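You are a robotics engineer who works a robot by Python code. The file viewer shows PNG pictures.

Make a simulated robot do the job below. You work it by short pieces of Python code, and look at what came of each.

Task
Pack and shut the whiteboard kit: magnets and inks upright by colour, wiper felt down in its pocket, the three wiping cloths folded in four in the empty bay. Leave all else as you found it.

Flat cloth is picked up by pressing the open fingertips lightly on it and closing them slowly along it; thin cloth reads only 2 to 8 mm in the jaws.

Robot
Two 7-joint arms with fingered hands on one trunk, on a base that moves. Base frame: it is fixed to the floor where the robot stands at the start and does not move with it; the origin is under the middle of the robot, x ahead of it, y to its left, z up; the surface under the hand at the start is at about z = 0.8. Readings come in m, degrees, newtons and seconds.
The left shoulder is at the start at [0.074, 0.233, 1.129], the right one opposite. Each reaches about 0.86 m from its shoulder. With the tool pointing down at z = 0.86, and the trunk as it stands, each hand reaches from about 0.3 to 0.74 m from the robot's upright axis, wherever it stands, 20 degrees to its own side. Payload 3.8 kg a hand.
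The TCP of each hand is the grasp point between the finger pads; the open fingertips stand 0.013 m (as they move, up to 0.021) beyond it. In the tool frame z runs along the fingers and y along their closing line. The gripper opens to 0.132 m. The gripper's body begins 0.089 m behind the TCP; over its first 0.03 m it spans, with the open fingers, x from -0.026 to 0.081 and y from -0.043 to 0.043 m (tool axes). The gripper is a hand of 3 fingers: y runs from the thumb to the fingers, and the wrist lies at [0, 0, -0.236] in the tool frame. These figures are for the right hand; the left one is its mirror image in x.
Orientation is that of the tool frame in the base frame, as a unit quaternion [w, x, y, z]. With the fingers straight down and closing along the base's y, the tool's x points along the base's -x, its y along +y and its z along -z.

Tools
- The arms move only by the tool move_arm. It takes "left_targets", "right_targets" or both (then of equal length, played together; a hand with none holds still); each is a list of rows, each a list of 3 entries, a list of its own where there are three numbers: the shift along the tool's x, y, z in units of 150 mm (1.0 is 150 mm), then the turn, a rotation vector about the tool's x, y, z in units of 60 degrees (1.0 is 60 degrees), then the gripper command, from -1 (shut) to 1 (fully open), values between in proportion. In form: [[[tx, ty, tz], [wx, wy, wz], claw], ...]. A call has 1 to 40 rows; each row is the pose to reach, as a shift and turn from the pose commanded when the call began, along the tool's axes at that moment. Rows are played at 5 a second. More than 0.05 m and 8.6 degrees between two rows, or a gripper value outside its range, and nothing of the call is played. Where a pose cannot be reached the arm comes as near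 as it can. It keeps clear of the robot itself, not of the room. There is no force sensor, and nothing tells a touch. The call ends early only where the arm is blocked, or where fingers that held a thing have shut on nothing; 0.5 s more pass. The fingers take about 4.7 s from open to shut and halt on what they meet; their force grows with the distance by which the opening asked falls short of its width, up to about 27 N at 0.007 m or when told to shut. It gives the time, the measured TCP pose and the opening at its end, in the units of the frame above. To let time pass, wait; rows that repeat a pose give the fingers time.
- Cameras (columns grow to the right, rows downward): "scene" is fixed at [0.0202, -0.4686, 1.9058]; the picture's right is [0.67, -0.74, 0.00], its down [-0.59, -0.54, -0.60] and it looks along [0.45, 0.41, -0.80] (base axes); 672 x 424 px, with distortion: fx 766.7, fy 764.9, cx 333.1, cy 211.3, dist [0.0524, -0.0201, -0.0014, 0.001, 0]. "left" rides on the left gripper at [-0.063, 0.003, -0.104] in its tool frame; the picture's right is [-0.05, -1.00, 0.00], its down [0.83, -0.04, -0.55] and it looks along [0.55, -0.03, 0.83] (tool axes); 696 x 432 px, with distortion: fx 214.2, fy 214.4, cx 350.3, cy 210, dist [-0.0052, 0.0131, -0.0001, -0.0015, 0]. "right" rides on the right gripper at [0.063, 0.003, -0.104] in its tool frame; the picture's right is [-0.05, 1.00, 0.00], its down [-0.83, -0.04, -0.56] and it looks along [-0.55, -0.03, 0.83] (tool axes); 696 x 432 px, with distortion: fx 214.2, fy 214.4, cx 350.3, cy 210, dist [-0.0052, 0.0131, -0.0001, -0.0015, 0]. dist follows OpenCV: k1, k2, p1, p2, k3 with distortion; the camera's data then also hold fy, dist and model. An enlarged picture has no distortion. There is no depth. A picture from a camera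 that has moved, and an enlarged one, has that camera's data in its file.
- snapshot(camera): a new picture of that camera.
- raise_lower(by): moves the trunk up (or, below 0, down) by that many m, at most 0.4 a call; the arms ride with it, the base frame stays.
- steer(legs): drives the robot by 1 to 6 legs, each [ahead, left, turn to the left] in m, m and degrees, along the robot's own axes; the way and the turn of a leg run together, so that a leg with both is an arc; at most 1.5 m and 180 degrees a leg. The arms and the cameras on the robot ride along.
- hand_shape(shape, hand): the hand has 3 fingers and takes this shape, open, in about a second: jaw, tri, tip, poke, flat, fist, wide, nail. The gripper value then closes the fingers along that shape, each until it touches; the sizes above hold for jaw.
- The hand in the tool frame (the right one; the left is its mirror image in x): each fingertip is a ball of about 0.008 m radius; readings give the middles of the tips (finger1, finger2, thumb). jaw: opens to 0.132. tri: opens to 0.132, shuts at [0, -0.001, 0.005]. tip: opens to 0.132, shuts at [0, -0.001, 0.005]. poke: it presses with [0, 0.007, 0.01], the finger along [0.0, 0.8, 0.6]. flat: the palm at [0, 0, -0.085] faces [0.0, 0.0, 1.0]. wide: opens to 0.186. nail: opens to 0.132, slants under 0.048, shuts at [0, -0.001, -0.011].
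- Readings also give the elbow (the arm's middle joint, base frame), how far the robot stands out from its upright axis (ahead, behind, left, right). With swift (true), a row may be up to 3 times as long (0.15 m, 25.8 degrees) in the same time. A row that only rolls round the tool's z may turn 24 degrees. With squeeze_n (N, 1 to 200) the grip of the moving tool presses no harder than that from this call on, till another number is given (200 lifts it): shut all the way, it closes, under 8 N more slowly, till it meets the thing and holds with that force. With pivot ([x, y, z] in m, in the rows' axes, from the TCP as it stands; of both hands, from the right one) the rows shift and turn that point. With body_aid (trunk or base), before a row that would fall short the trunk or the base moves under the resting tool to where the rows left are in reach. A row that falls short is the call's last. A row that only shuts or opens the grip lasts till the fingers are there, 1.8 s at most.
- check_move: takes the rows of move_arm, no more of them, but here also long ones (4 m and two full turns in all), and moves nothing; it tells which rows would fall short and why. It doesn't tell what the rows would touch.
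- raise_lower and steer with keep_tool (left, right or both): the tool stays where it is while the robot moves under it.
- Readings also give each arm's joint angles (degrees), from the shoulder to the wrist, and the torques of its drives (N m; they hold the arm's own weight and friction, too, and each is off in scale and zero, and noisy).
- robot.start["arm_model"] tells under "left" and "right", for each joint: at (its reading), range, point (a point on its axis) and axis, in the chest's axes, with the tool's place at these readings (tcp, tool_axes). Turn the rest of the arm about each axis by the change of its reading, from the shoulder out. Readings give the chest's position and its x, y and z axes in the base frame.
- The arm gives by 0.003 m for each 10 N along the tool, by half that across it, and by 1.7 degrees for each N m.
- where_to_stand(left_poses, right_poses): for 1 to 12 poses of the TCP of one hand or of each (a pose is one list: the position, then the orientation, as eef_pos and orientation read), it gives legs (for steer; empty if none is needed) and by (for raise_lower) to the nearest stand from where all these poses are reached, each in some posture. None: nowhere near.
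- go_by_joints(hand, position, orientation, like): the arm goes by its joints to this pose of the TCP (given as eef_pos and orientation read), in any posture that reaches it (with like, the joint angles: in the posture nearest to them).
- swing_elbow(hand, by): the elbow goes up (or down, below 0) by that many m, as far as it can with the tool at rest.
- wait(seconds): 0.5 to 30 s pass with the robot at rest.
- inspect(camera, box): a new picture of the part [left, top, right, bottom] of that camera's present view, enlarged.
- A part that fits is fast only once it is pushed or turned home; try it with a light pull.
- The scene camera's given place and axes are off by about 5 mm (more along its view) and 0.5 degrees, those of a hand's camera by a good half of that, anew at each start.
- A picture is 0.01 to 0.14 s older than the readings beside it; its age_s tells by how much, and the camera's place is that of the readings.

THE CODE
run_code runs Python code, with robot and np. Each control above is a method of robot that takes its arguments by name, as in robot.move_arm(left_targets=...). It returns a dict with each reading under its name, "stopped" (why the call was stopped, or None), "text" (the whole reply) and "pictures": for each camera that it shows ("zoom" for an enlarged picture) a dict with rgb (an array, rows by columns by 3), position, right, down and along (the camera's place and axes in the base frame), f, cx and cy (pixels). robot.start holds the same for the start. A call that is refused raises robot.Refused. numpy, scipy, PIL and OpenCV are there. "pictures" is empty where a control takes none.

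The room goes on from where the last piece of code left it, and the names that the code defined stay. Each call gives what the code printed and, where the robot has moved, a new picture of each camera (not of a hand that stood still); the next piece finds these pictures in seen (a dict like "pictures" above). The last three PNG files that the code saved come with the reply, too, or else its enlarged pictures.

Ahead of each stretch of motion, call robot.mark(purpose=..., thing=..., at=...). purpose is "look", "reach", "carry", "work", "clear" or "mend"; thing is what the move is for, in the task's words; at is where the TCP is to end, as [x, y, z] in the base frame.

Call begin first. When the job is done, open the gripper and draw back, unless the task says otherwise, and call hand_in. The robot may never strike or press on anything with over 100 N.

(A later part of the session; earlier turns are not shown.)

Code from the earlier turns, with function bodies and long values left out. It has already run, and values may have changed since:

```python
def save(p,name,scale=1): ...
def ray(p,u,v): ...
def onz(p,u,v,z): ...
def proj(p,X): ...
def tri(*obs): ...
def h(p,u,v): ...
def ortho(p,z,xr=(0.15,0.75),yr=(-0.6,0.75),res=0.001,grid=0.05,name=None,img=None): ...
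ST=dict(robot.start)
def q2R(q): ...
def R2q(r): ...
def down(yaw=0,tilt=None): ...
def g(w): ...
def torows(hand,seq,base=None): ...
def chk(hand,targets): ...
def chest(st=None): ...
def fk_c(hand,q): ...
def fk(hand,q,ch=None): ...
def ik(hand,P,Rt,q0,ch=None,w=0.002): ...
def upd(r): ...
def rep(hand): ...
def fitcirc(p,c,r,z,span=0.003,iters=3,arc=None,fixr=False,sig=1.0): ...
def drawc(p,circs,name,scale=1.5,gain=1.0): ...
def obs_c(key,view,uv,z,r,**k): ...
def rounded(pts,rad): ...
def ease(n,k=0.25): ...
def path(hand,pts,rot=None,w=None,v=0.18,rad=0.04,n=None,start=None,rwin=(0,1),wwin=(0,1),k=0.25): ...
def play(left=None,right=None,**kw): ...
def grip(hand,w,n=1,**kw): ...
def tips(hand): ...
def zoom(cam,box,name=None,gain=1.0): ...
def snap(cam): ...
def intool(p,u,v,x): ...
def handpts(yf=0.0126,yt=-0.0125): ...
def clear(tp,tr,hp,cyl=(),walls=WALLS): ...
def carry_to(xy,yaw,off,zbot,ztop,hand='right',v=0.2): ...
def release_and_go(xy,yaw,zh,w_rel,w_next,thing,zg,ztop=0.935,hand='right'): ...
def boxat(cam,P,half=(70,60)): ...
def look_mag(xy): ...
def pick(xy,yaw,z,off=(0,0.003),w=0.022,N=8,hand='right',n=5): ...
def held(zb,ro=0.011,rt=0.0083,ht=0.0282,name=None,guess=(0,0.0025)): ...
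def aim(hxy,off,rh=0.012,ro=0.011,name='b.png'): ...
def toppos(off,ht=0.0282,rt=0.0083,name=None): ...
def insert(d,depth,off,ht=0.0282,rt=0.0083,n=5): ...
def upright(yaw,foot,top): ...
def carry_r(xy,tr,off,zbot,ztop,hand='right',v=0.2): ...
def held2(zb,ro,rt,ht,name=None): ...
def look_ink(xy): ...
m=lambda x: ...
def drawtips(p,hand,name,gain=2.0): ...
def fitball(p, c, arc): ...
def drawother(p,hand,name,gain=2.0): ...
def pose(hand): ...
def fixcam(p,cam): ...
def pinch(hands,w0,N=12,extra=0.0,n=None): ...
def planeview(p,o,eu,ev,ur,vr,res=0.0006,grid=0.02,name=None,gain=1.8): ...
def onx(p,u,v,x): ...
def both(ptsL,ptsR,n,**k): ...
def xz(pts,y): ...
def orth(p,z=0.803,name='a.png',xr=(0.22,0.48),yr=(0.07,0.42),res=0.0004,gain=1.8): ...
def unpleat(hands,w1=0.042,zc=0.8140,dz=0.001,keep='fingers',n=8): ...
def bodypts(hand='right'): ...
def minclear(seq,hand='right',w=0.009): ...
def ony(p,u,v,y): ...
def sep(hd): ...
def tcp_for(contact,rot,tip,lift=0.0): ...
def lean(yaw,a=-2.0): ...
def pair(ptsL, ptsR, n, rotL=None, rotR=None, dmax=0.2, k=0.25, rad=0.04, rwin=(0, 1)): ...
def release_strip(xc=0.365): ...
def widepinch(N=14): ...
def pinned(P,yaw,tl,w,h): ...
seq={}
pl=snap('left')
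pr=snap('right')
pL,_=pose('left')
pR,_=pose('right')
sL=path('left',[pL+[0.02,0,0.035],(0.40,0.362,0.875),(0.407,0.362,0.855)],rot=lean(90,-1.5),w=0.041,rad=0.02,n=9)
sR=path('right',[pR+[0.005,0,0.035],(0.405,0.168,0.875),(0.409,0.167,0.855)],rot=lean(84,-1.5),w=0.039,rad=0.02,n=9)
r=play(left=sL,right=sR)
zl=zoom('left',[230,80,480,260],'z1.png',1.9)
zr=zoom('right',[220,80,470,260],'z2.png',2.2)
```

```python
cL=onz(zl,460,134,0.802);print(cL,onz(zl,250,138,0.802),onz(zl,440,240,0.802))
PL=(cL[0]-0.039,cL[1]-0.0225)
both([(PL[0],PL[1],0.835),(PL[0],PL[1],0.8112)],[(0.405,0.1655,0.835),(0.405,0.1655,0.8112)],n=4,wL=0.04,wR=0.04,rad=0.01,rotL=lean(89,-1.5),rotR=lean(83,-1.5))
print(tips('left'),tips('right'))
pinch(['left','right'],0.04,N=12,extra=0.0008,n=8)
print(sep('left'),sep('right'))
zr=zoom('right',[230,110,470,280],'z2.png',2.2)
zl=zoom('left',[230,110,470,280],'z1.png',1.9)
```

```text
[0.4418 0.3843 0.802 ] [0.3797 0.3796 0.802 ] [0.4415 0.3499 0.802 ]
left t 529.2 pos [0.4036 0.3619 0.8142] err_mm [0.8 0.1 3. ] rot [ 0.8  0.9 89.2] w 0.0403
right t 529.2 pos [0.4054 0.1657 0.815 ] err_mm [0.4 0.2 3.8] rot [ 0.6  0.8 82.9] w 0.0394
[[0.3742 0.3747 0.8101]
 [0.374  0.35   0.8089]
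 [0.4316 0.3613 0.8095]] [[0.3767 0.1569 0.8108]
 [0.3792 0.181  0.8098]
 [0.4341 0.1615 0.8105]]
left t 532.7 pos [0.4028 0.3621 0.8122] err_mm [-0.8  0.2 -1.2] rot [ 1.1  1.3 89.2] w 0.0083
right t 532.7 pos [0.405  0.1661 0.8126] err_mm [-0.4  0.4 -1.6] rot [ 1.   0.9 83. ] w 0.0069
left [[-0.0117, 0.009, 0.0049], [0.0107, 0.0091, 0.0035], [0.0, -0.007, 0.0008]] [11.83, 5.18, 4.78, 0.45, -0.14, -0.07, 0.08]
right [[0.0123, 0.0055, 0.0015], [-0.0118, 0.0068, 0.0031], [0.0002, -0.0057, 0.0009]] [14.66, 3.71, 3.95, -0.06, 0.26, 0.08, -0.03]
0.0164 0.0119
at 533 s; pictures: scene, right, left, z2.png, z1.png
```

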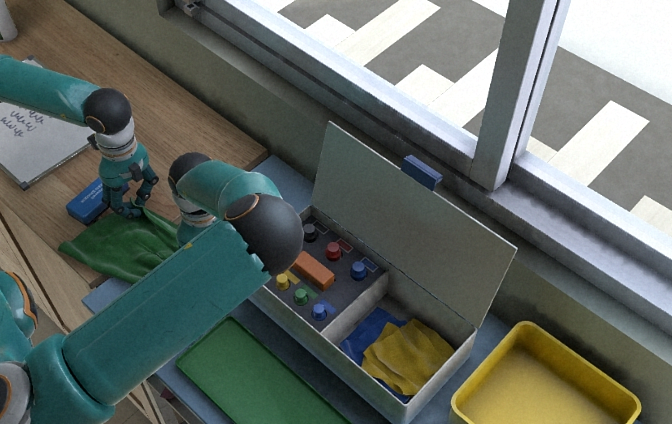

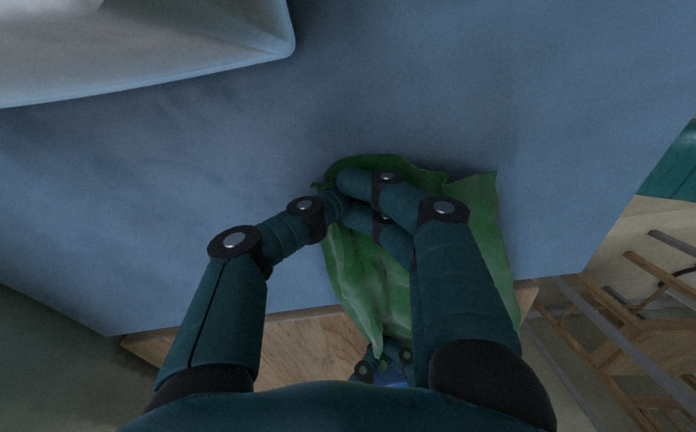

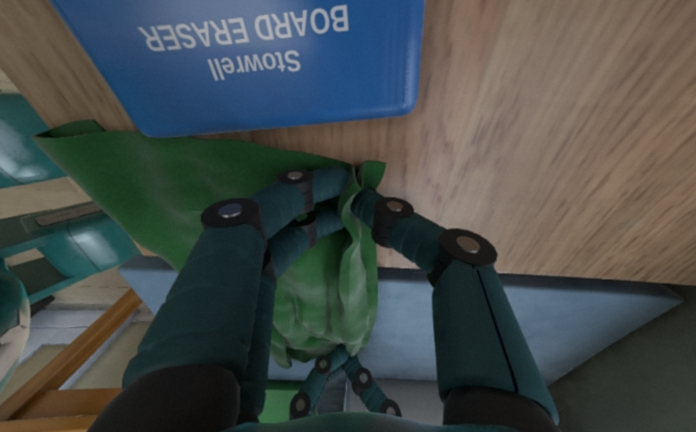

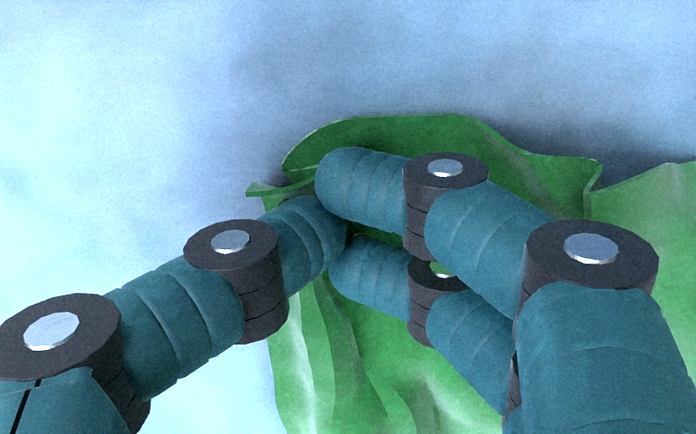

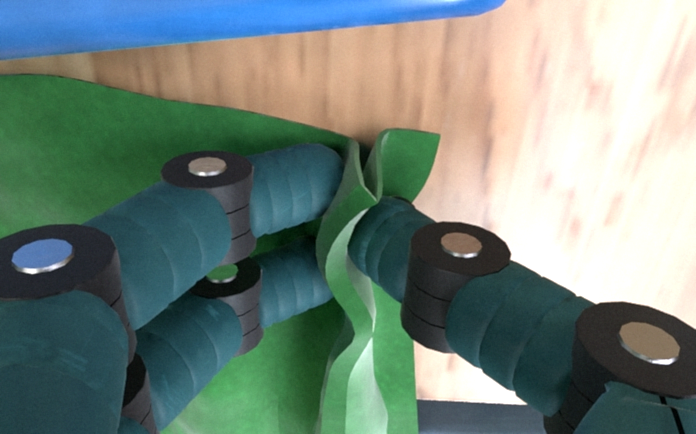

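```python
both([(0.403,0.36,0.825)],[(0.405,0.166,0.845)],n=3)
print(sep('left'),sep('right'))
zr=zoom('right',[230,90,470,270],'z2.png',2.3)
```

```text
left t 534.1 pos [0.4037 0.3598 0.8236] err_mm [ 0.7 -0.2 -1.4] rot [ 1.1  1.3 89.2] w 0.0053
right t 534.1 pos [0.4045 0.1659 0.8439] err_mm [-0.5 -0.1 -1.1] rot [ 1.1  1.1 82.9] w 0.0
0.0158 0.0061
at 534 s; pictures: scene, right, left, z2.png
```

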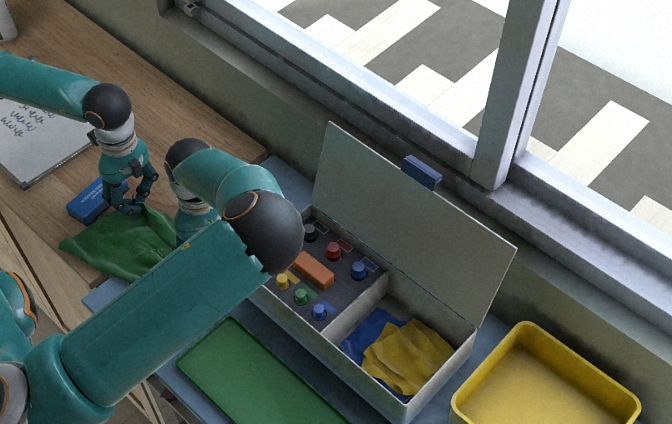

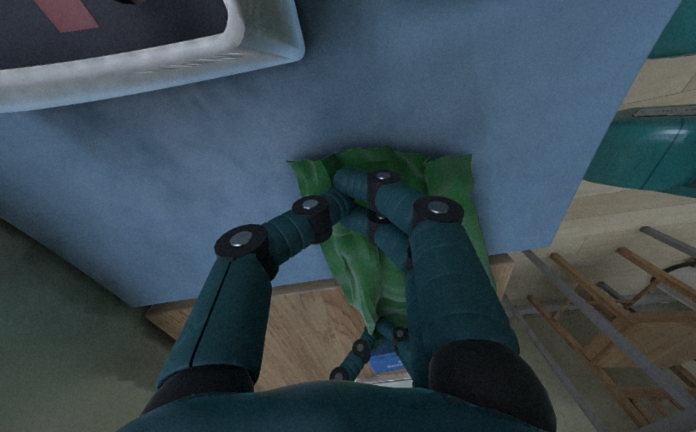

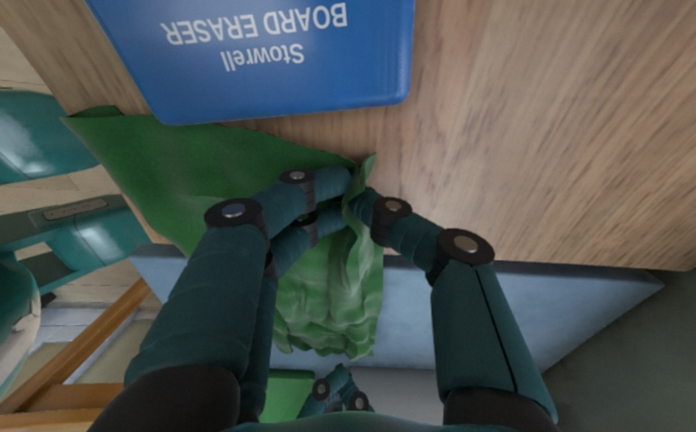

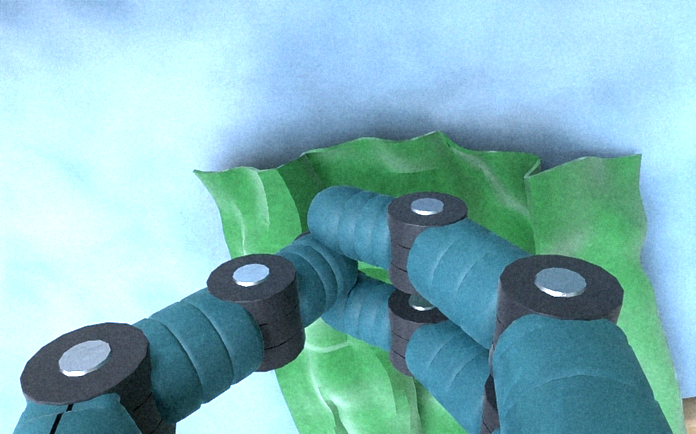

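```python
robot.mark(purpose='mend',thing='green wiping cloth',at=[0.40,0.166,0.811])
p0,r0=pose('right');play(right=[(np.array([0.40,0.163,0.852]),r0,g(0.042))]*2)
zr=zoom('right',[240,100,470,260],'z2.png',2.3)
orth(zr,name='b.png',xr=(0.32,0.46),yr=(0.12,0.24),res=0.0002,gain=2.3,z=0.803)
zl=zoom('left',[255,270,400,380],'z1.png',2.0)
```

```text
right t 535.0 pos [0.4003 0.1632 0.8511] err_mm [ 0.3  0.2 -0.9] rot [ 1.1  1.1 82.9] w 0.04
at 535 s; pictures: scene, right, z2.png, b.png, z1.png
```

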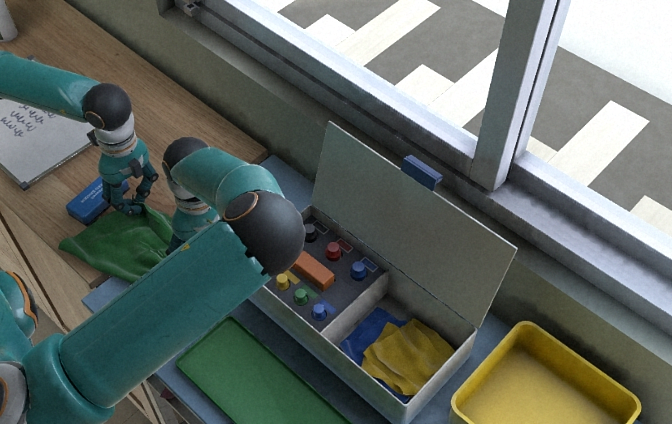

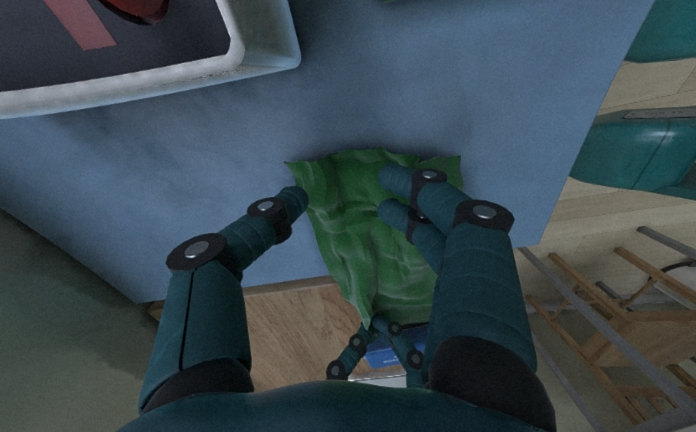

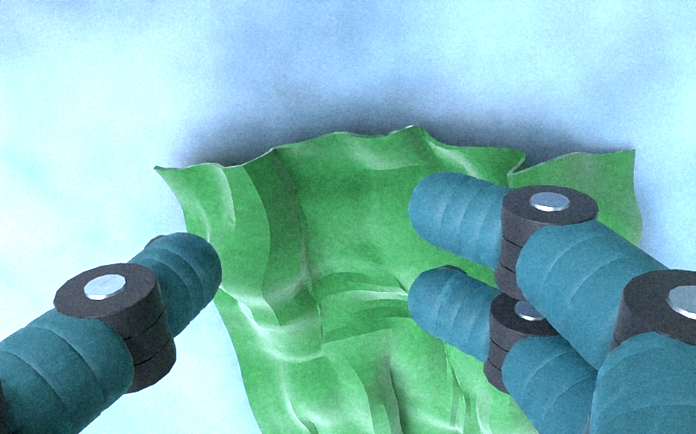

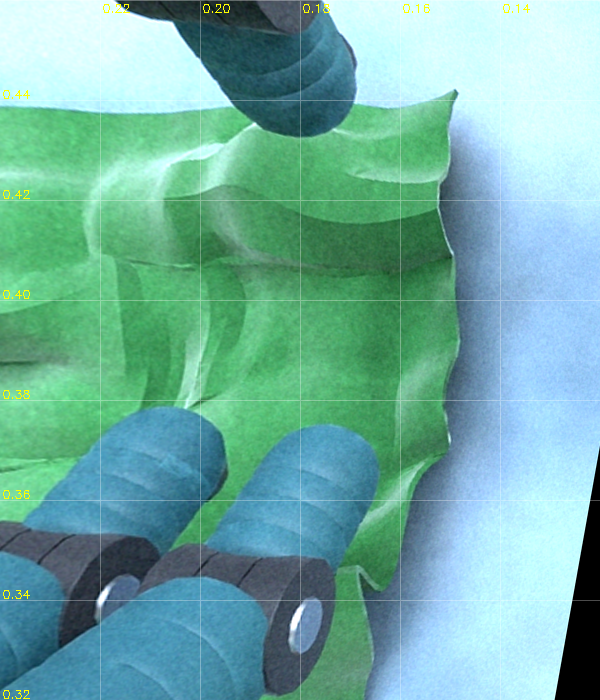

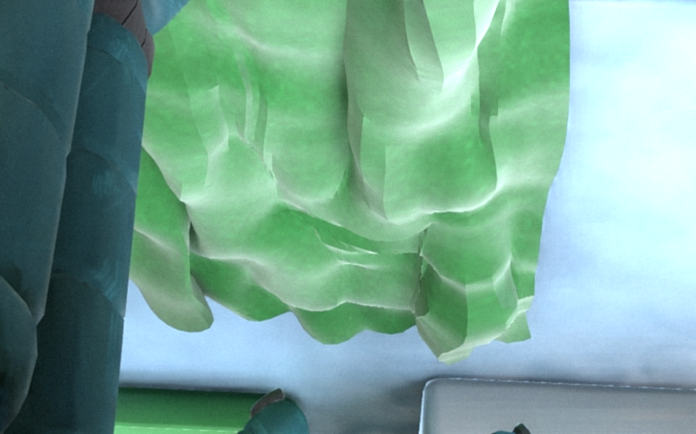

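```python
play(right=path('right',[(0.4085,0.1685,0.832),(0.4085,0.1685,0.8105)],rot=lean(88,-3),w=0.034,n=5,rad=0.008,wwin=(0,0.5),rwin=(0,0.6)),left=path('left',[(0.403,0.358,0.825)],n=2))
print(tips('right'),ST['right_fingertips'])
zr=zoom('right',[240,110,450,270],'z1.png',2.3)
pinch('right',0.034,N=12,extra=0.0008,n=7)
print(sep('left'),sep('right'))
zr=zoom('right',[240,110,450,270],'z2.png',2.3)
```

```text
left t 536.5 pos [0.4027 0.3579 0.8243] err_mm [-0.3 -0.1 -0.7] rot [ 1.1  1.3 89. ] w 0.0053
right t 536.5 pos [0.4098 0.1689 0.8151] err_mm [1.3 0.4 4.6] rot [ 2.   1.5 88. ] w 0.034
[[0.3858 0.1577 0.8111]
 [0.3848 0.1815 0.8119]
 [0.4335 0.1685 0.8109]] [[0.012, 0.0234, 0.0049], [-0.0117, 0.0253, 0.0043], [-0.0004, -0.0238, 0.0033]]
right t 539.2 pos [0.408  0.169  0.8125] err_mm [-1.8  0.1 -1.8] rot [ 2.5  2.  88.2] w 0.0066
right [[0.0114, 0.0079, 0.0031], [-0.0125, 0.0073, 0.004], [0.0001, -0.006, 0.0006]] [14.31, 3.89, 3.61, -0.73, -0.07, -0.15, -0.08]
0.0158 0.0139
at 539 s; pictures: scene, right, z1.png, z2.png
```

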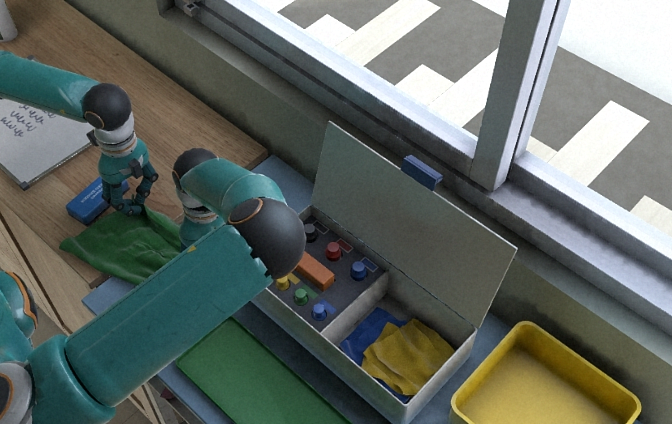

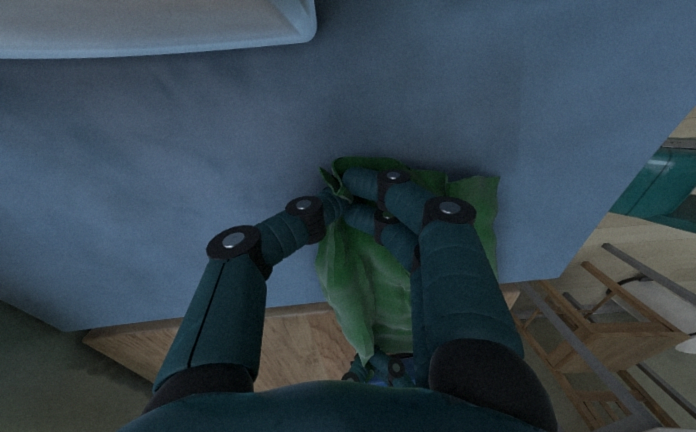

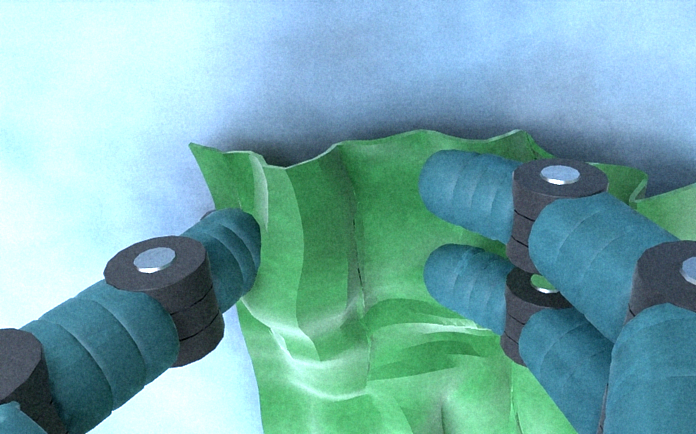

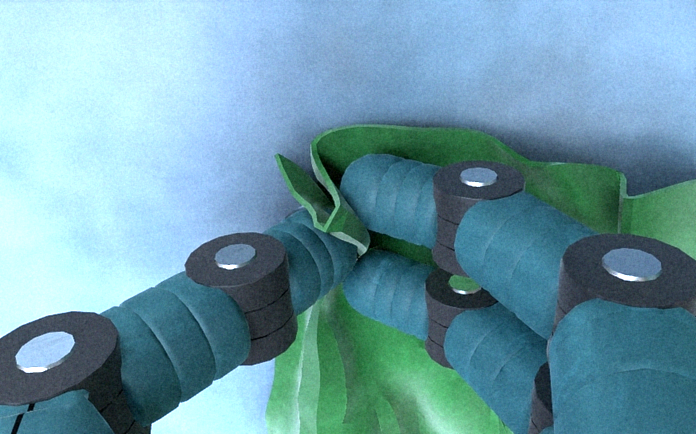

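```python
print(chk('left',[(np.array([0.33,0.335,1.03]),down(90)),(np.array([0.275,0.335,1.02]),down(90))])[:60],chk('right',[(np.array([0.33,0.145,1.03]),down(90)),(np.array([0.275,0.145,1.02]),down(90))])[:60])
robot.mark(purpose='work',thing='green wiping cloth',at=[0.285,0.147,1.035])
pair([(0.40,0.357,0.86),(0.36,0.342,0.99),(0.29,0.337,1.035)],[(0.404,0.168,0.86),(0.36,0.152,0.99),(0.29,0.147,1.035)],n=12,rotL=down(90),rotR=down(90),rad=0.025)
print(sep('left'),sep('right'))
zr=zoom('right',[250,70,450,250],'z2.png',2.3)
zl=zoom('left',[250,70,450,250],'z1.png',1.9)
```

```text
every row is in reach
left fingertips at the last pose, as n every row is in reach
right fingertips at the last pose, as 
spacing [0.189 0.19 ]
left t 542.1 pos [0.2894 0.3373 1.0346] err_mm [-0.6  0.3 -0.4] rot [ 0.1 -0.1 89.8] w 0.0053
right t 542.1 pos [0.2905 0.1475 1.0325] err_mm [ 0.5  0.5 -2.5] rot [-0.1  0.3 89.5] w 0.0038
0.0158 0.012
at 542 s; pictures: scene, right, left, z2.png, z1.png
```

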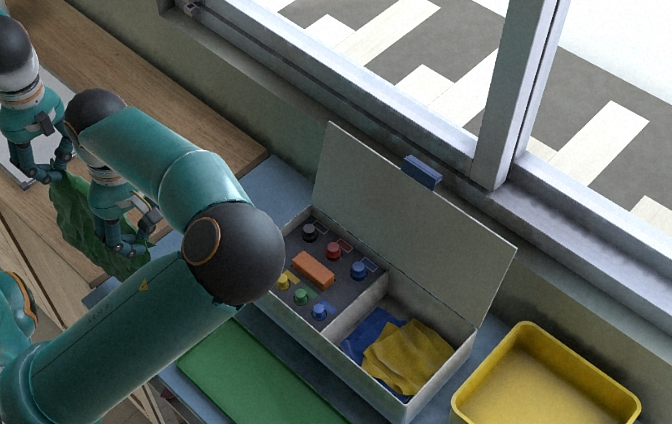

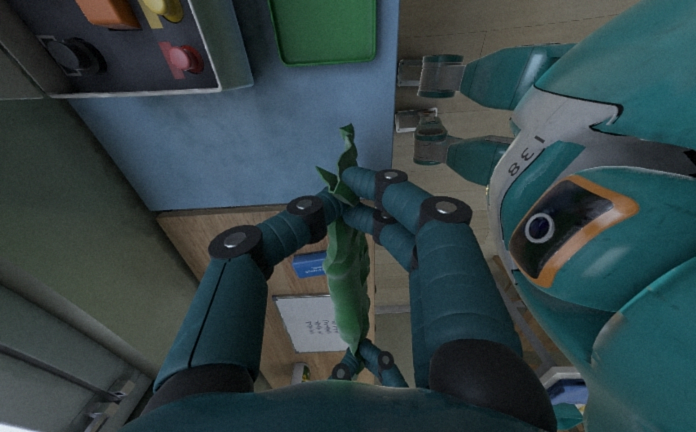

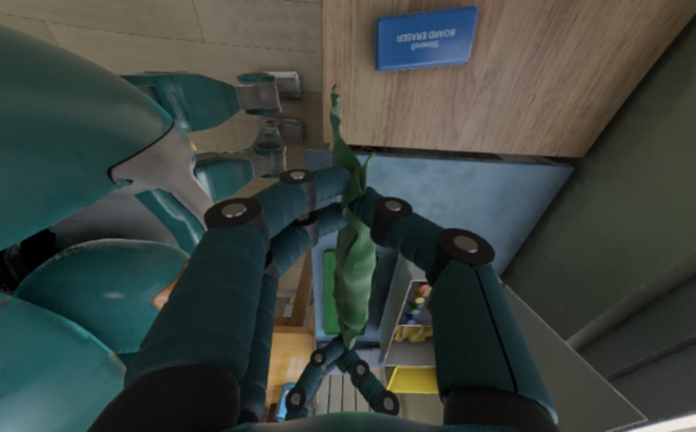

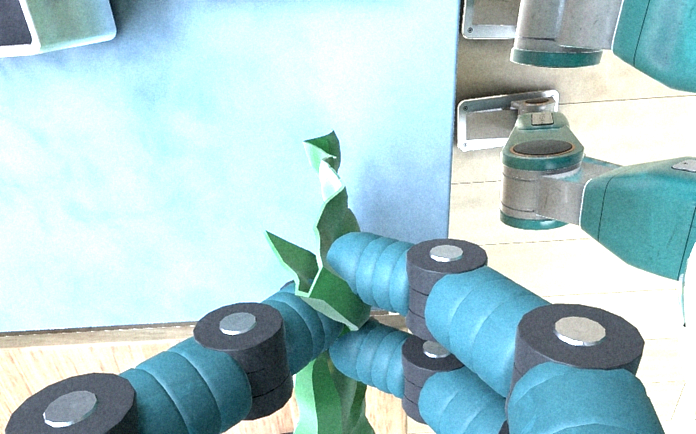

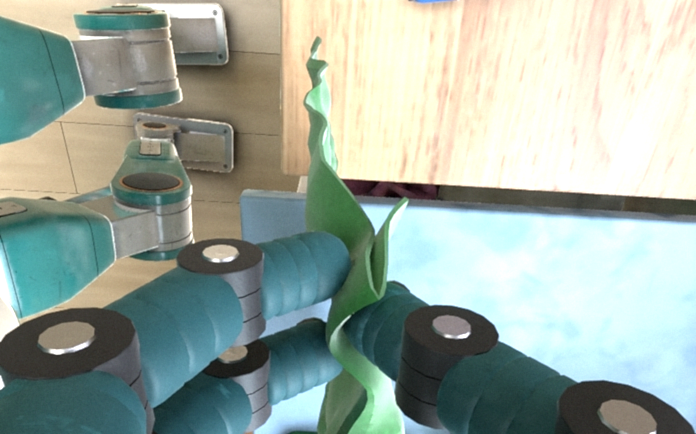

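```python
print(onz(zl,318,38,0.85),onz(zr,333,132,0.835))
robot.mark(purpose='work',thing='green wiping cloth',at=[0.49,0.14,0.835])
pair([(0.278,0.33,1.005),(0.292,0.33,0.975),(0.45,0.33,0.865),(0.472,0.33,0.834)],[(0.278,0.141,1.025),(0.292,0.141,0.995),(0.468,0.141,0.868),(0.492,0.141,0.834)],n=15,rad=0.015)
print(sep('left'),sep('right'))
pl=snap('left');pr=snap('right')
orth(pl,name='a.png',xr=(0.24,0.56),yr=(0.07,0.41),res=0.0006,gain=1.9)
orth(pr,name='b.png',xr=(0.24,0.56),yr=(0.07,0.41),res=0.0006,gain=2.2)
```

```text
[0.2733 0.3804 0.85  ] [0.2941 0.1462 0.835 ]
spacing [0.19 0.19]
left t 546.0 pos [0.4727 0.3299 0.834 ] err_mm [ 0.7 -0.1  0. ] rot [ 0.1  0.1 89.8] w 0.0054
right t 546.0 pos [0.4918 0.1414 0.8337] err_mm [-0.2  0.4 -0.3] rot [-0.1  0.3 89.6] w 0.0038
0.0158 0.012
at 546 s; pictures: scene, right, left, a.png, b.png
```

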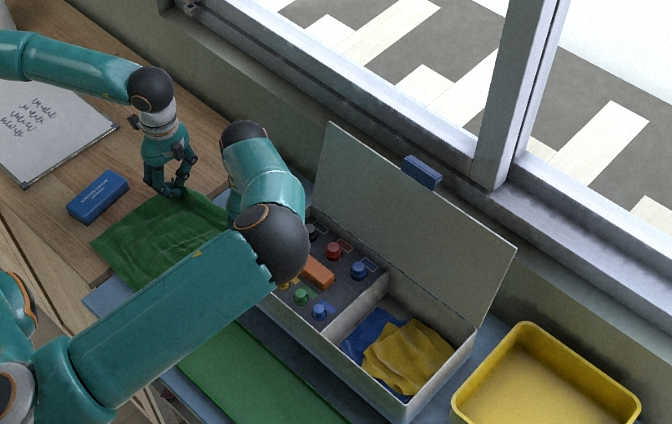

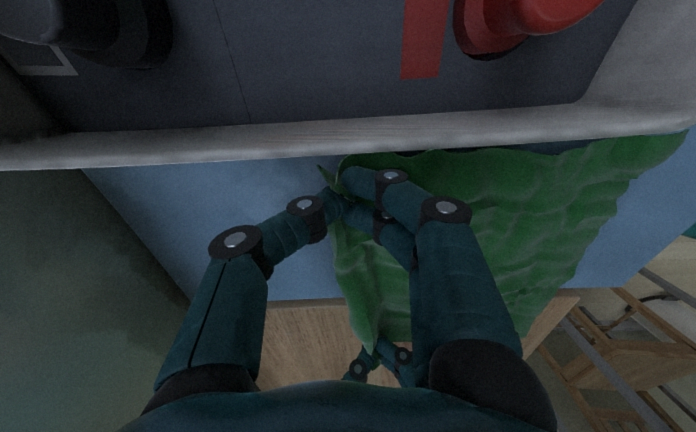

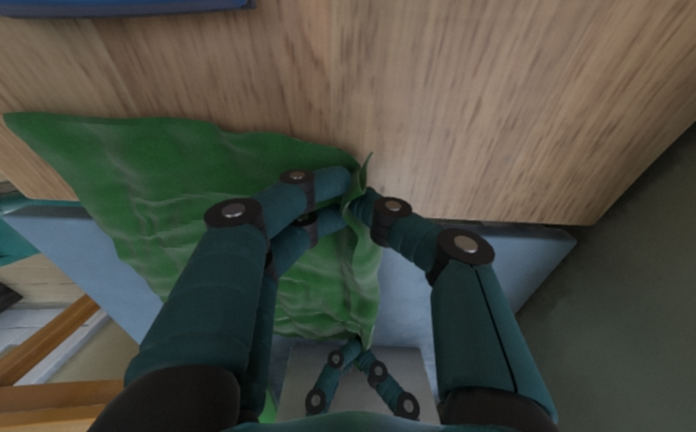

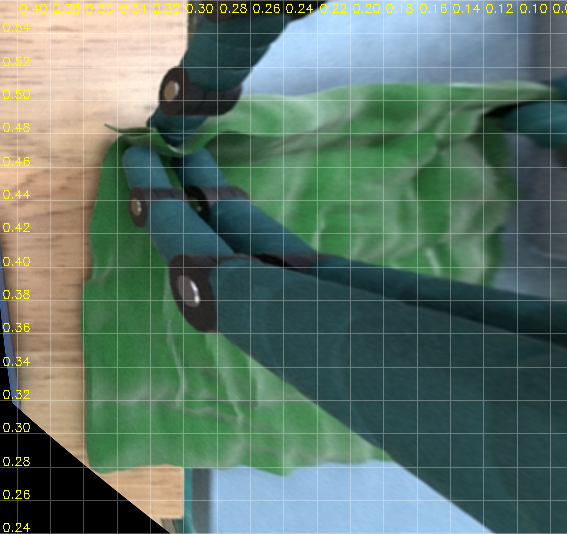

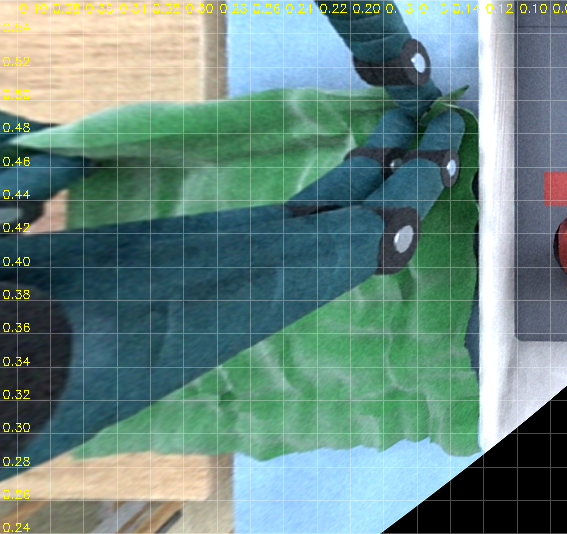

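```python
robot.mark(purpose='reach',thing='green wiping cloth',at=[0.403,0.147,0.811])
seq={}
for hd,x,y in(('left',0.397,0.338),('right',0.403,0.15)):
    p0,r0=pose(hd)
    s=[(p0+[0.004,0,0],r0,g(0.022)),(p0+[0.012,0,0.003],r0,g(0.034)),(p0+[0.022,0,0.012],r0,g(0.036))]
    s+=path(hd,[p0+[0.02,0,0.05],(x,y,0.878)],rot=lean(92,-2),w=0.046,start=s[-1],rad=0.02,n=7)
    seq[hd]=s
play(**seq)
pl=snap('left');pr=snap('right')
orth(pl,name='a.png',xr=(0.26,0.56),yr=(0.08,0.40),res=0.0005,gain=1.9)
orth(pr,name='b.png',xr=(0.26,0.56),yr=(0.08,0.40),res=0.0005,gain=2.2)
zs=zoom('scene',[80,175,240,300],'z3.png',1.7)
```

```text
left t 548.5 pos [0.3966 0.3376 0.8778] err_mm [-0.4 -0.4 -0.2] rot [ 1.5  1.4 92. ] w 0.0457
right t 548.5 pos [0.4035 0.1507 0.8784] err_mm [0.5 0.7 0.4] rot [ 1.7  1.4 91.9] w 0.0457
at 548 s; pictures: scene, right, left, a.png, b.png, z3.png
```

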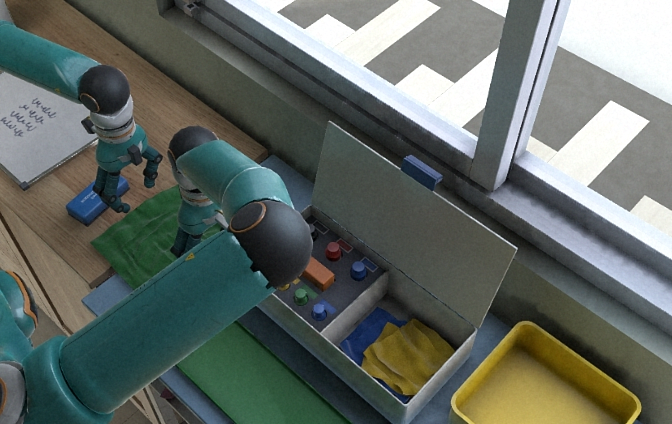

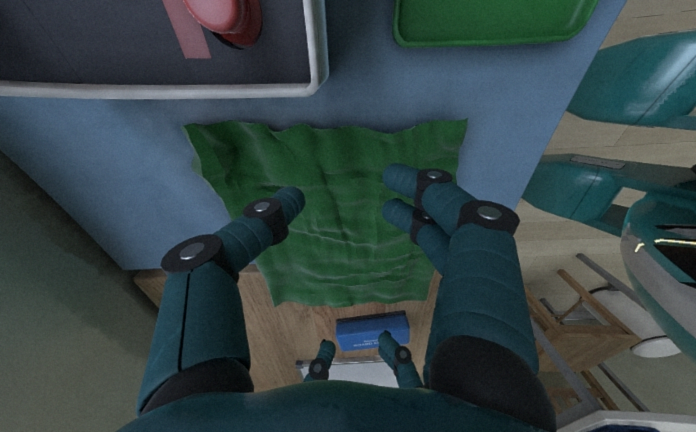

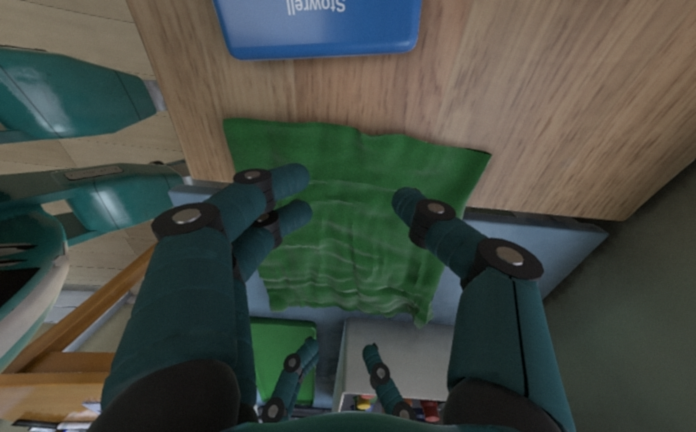

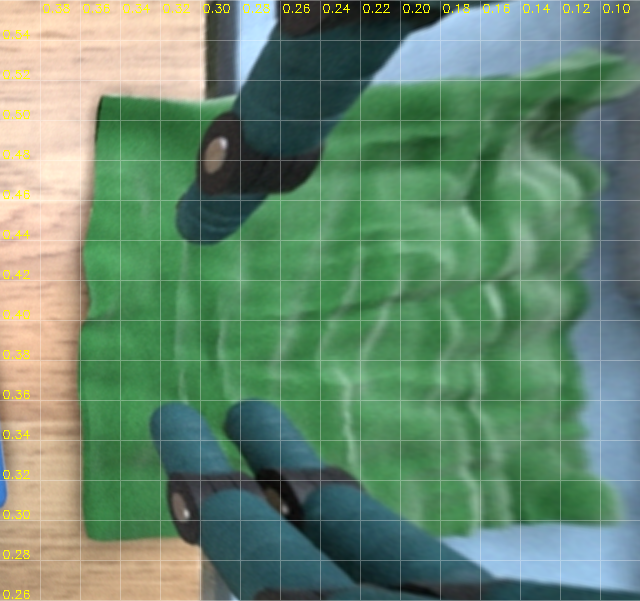

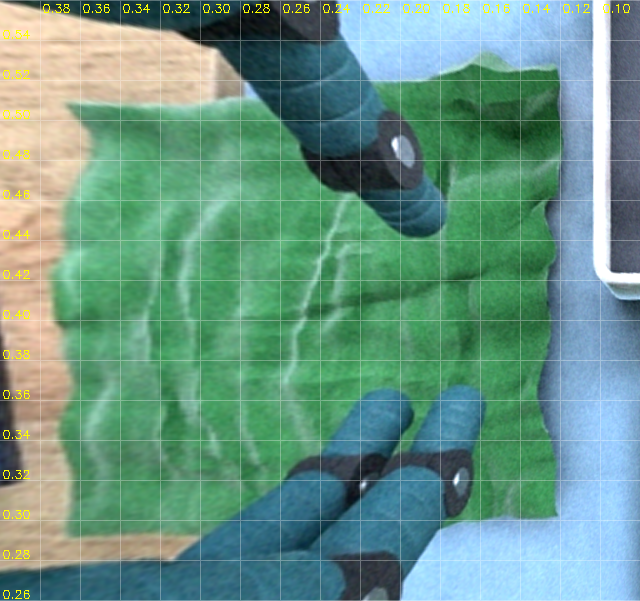

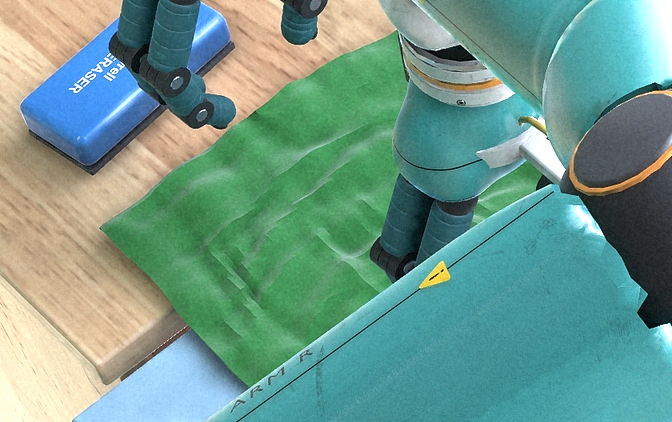

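```python
print(pose('left')[0], pose('right')[0])
s=snap('scene')
```

```text
[0.3966 0.3376 0.8778] [0.4035 0.1507 0.8784]
at 548 s; pictures: none, as the robot has not moved
```

```python
from PIL import Image
for c in ['scene','left','right']:
    p=snap(c)
    Image.fromarray(np.asarray(p['rgb']).astype('uint8')).save(f'cur_{c}.png')
print(ST.get('left_width'),ST.get('right_width'))
```

```text
0.0457 0.0457
at 548 s; pictures: cur_scene.png, cur_left.png, cur_right.png
```

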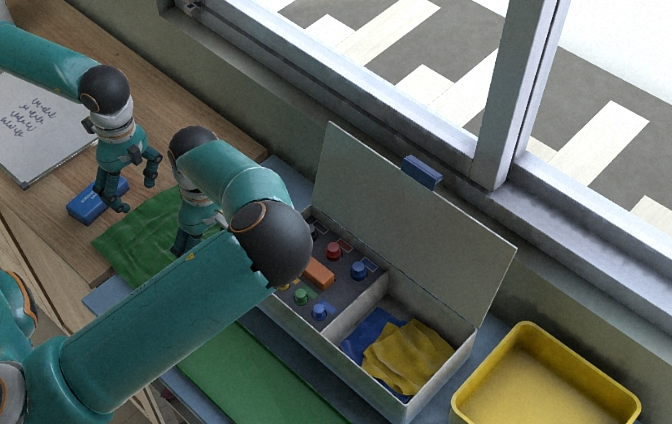

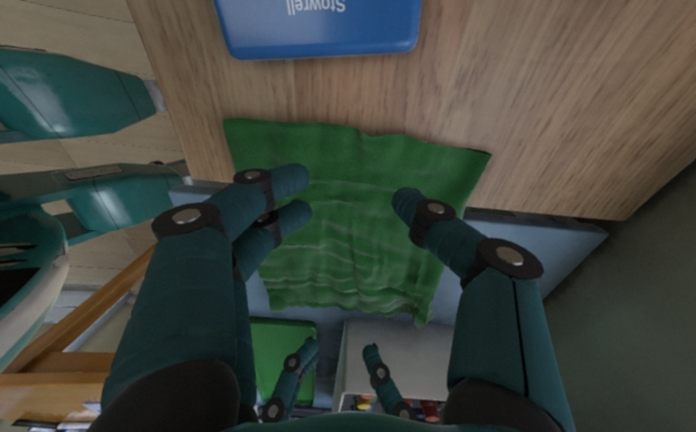

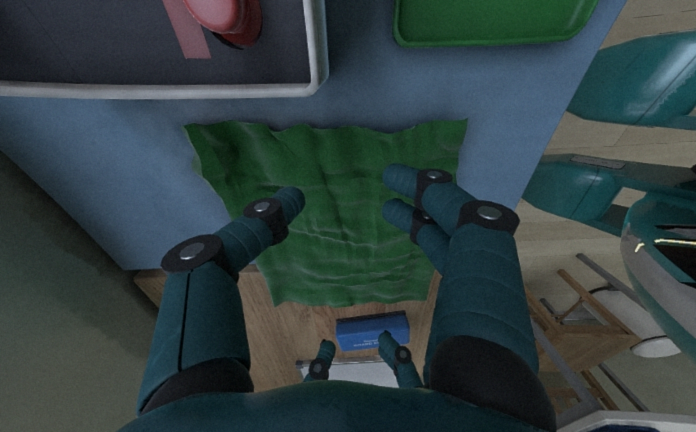

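```python
robot.mark(purpose='reach',thing='green wiping cloth (middle of both side edges)',at=[0.412,0.336,0.811])
both([(0.409,0.336,0.85),(0.411,0.336,0.811)],[(0.413,0.148,0.85),(0.414,0.148,0.811)],n=7,rotL=lean(92,-2),rotR=lean(92,-2))
print(ST['left_fingertips'],ST['right_fingertips'])
print(ST['left_joint torques'],ST['right_joint torques'])
```

```text
left t 550.3 pos [0.4116 0.3364 0.8133] err_mm [0.6 0.4 2.3] rot [ 1.3  1.2 92.1] w 0.0461
right t 550.3 pos [0.4146 0.1476 0.8145] err_mm [ 0.6 -0.4  3.5] rot [ 1.2  1.  92.3] w 0.0457
[[-0.0123, 0.0305, 0.0053], [0.0119, 0.0311, 0.0046], [0.0003, -0.0323, 0.0036]] [[0.0118, 0.0312, 0.0051], [-0.0123, 0.0316, 0.0055], [0.0005, -0.0308, 0.0038]]
[11.91, 4.19, 4.87, 0.99, 0.14, -0.25, 0.06] [12.74, 2.23, 2.55, 0.03, 0.19, -0.09, -0.08]
at 550 s; pictures: scene, right, left
```

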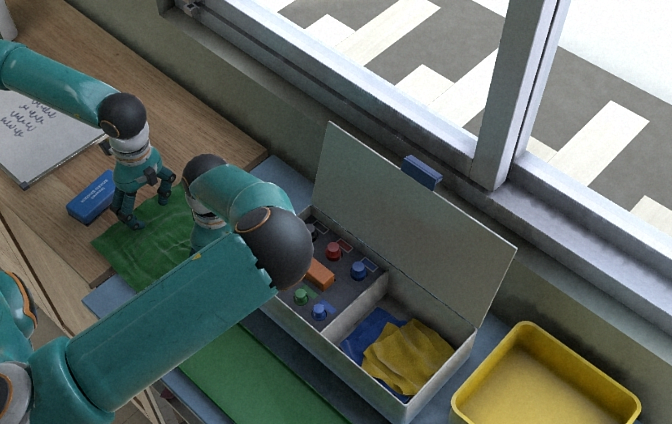

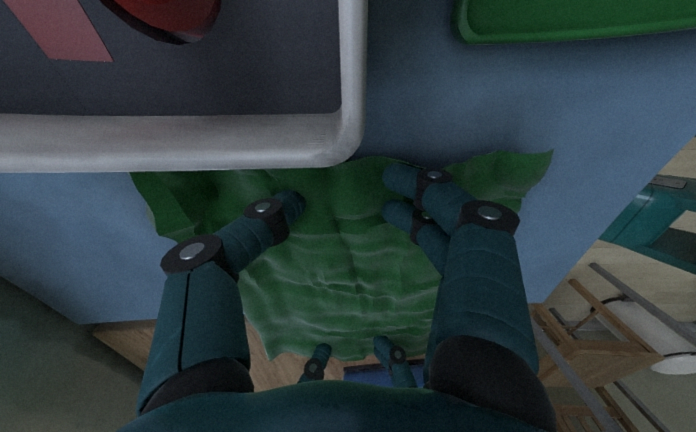

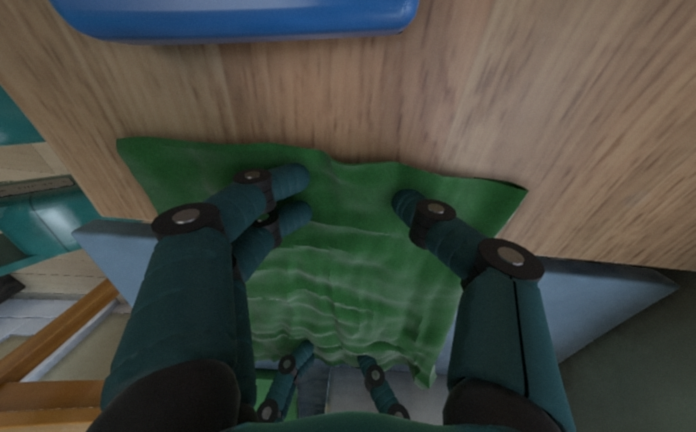

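```python
robot.mark(purpose='work',thing='green wiping cloth (pinch the fold line and lift)',at=[0.415,0.333,0.85])
pinch(['left','right'],0.046,N=12,extra=0.0008,n=11)
print(sep('left'),sep('right'))
```

```text
left t 555.8 pos [0.4109 0.3361 0.8116] err_mm [-0.7 -0.3 -0.9] rot [ 1.5  1.4 91.9] w 0.0077
right t 555.8 pos [0.4141 0.1477 0.8132] err_mm [-0.5  0.1 -0.5] rot [ 1.4  1.7 92.4] w 0.0099
left [[-0.0122, 0.008, 0.003], [0.0112, 0.0066, 0.003], [-0.0002, -0.0061, 0.0011]] [13.69, 4.27, 5.56, 0.43, -0.13, 0.09, 0.05]
right [[0.0123, 0.0123, 0.0042], [-0.0125, 0.0066, 0.0034], [0.0, -0.0094, 0.0017]] [13.99, 2.71, 3.7, -1.02, -0.02, -0.15, -0.06]
0.0135 0.019
at 556 s; pictures: scene, right, left
```

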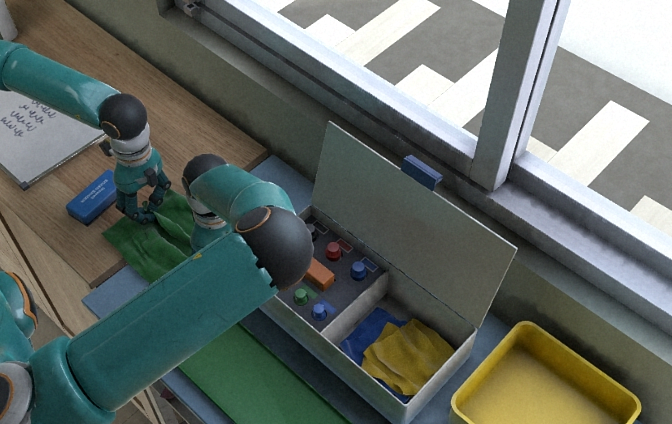

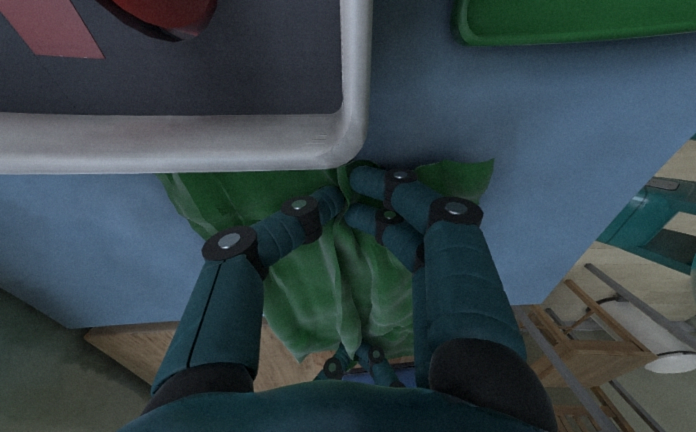

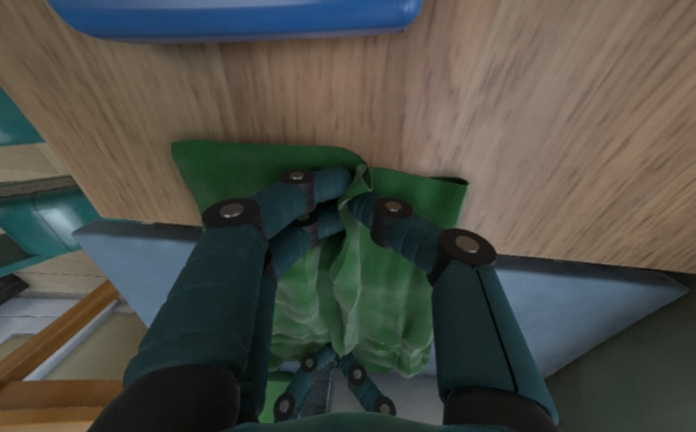

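```python
robot.mark(purpose='work',thing='green wiping cloth (lift by the fold line)',at=[0.43,0.325,0.95])
pair([(0.412,0.335,0.85),(0.43,0.325,0.95)],[(0.414,0.147,0.85),(0.43,0.135,0.95)],n=11,rotL=down(90),rotR=down(90),dmax=0.196)
print(sep('left'),sep('right'))
```

```text
spacing [0.188 0.19 ]
left t 558.4 pos [0.4301 0.3252 0.9488] err_mm [ 0.1  0.2 -1.2] rot [ 0.3  0.3 90.4] w 0.0053
right t 558.4 pos [0.4295 0.1347 0.9473] err_mm [-0.5 -0.3 -2.7] rot [ 0.1  0.4 89.7] w 0.0029
0.0131 0.0124
at 559 s; pictures: scene, right, left
```

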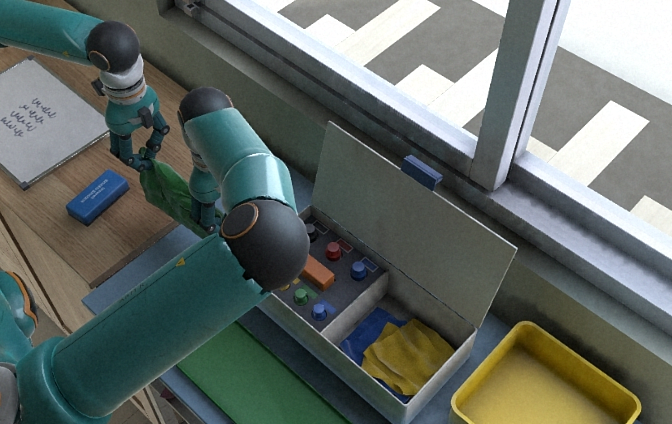

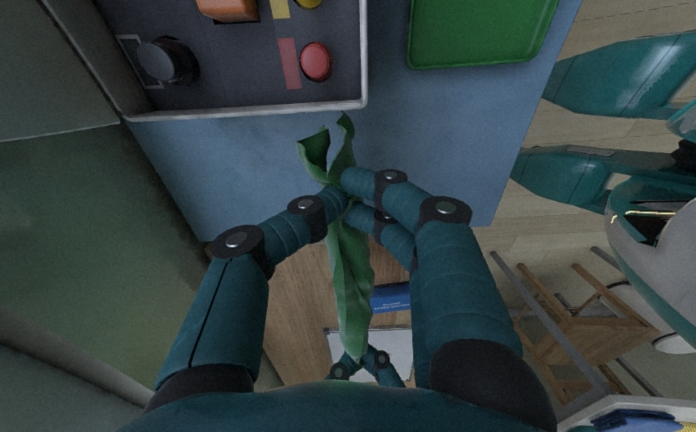

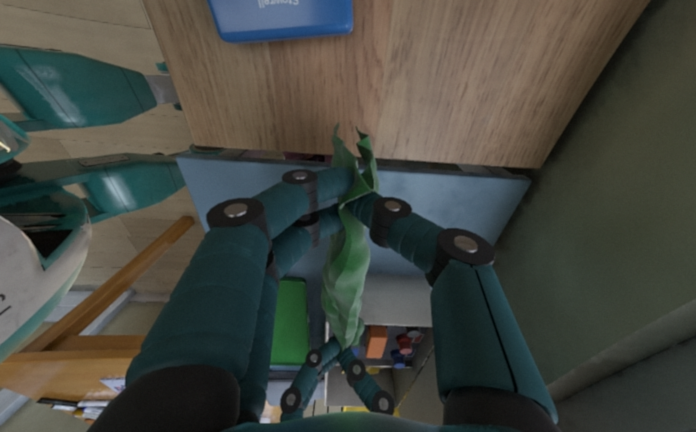

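```python
zoom('right',[270,90,400,230],'zr.png',gain=1.6)
zoom('left',[290,100,420,240],'zl.png',gain=1.6)
zoom('scene',[110,120,250,250],'zs.png',gain=1.4)
```

```text
at 560 s; pictures: zr.png, zl.png, zs.png
```

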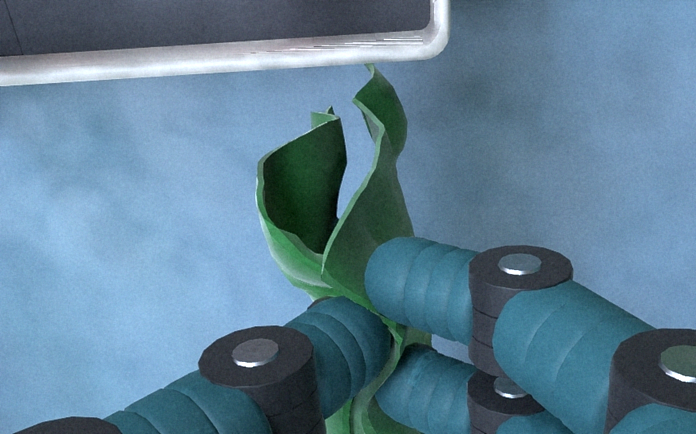

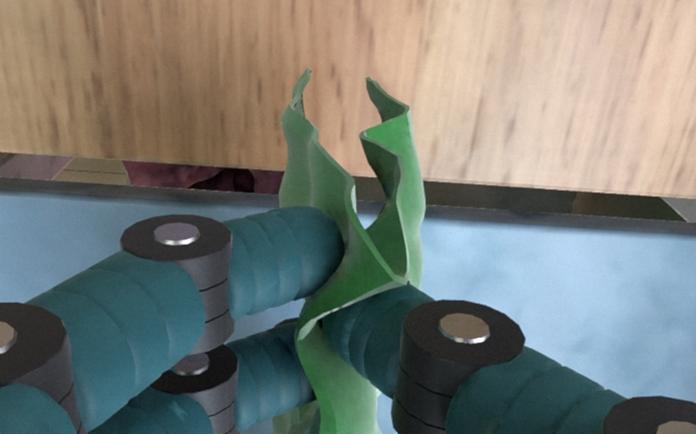

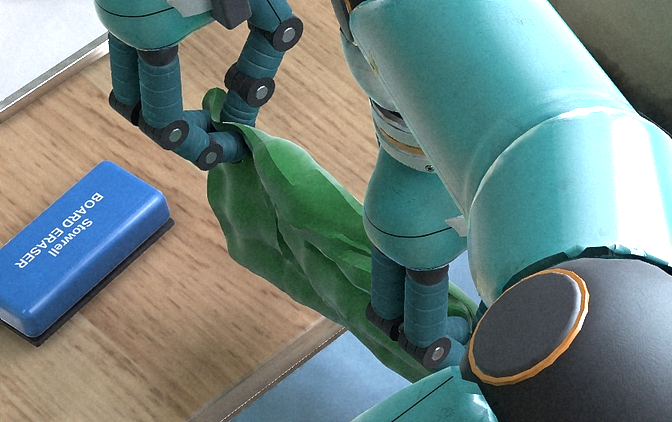

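```python
robot.mark(purpose='work',thing='green wiping cloth (lay down folded in half)',at=[0.335,0.322,0.828])
P=[(0.452,0.917),(0.428,0.883),(0.368,0.848),(0.335,0.828)]
pair([(x,0.322,z) for x,z in P],[(x,0.130,z) for x,z in P],n=12,dmax=0.196)
print(sep('left'),sep('right'))
```

```text
spacing [0.191 0.192]
left t 562.8 pos [0.3362 0.3222 0.827 ] err_mm [ 1.2  0.2 -1. ] rot [-0.3  0.3 90.3] w 0.0053
right t 562.8 pos [0.3357 0.1303 0.8277] err_mm [ 0.7  0.3 -0.3] rot [ 0.3 -0.1 89.8] w 0.0029
0.0131 0.0124
at 563 s; pictures: scene, right, left
```

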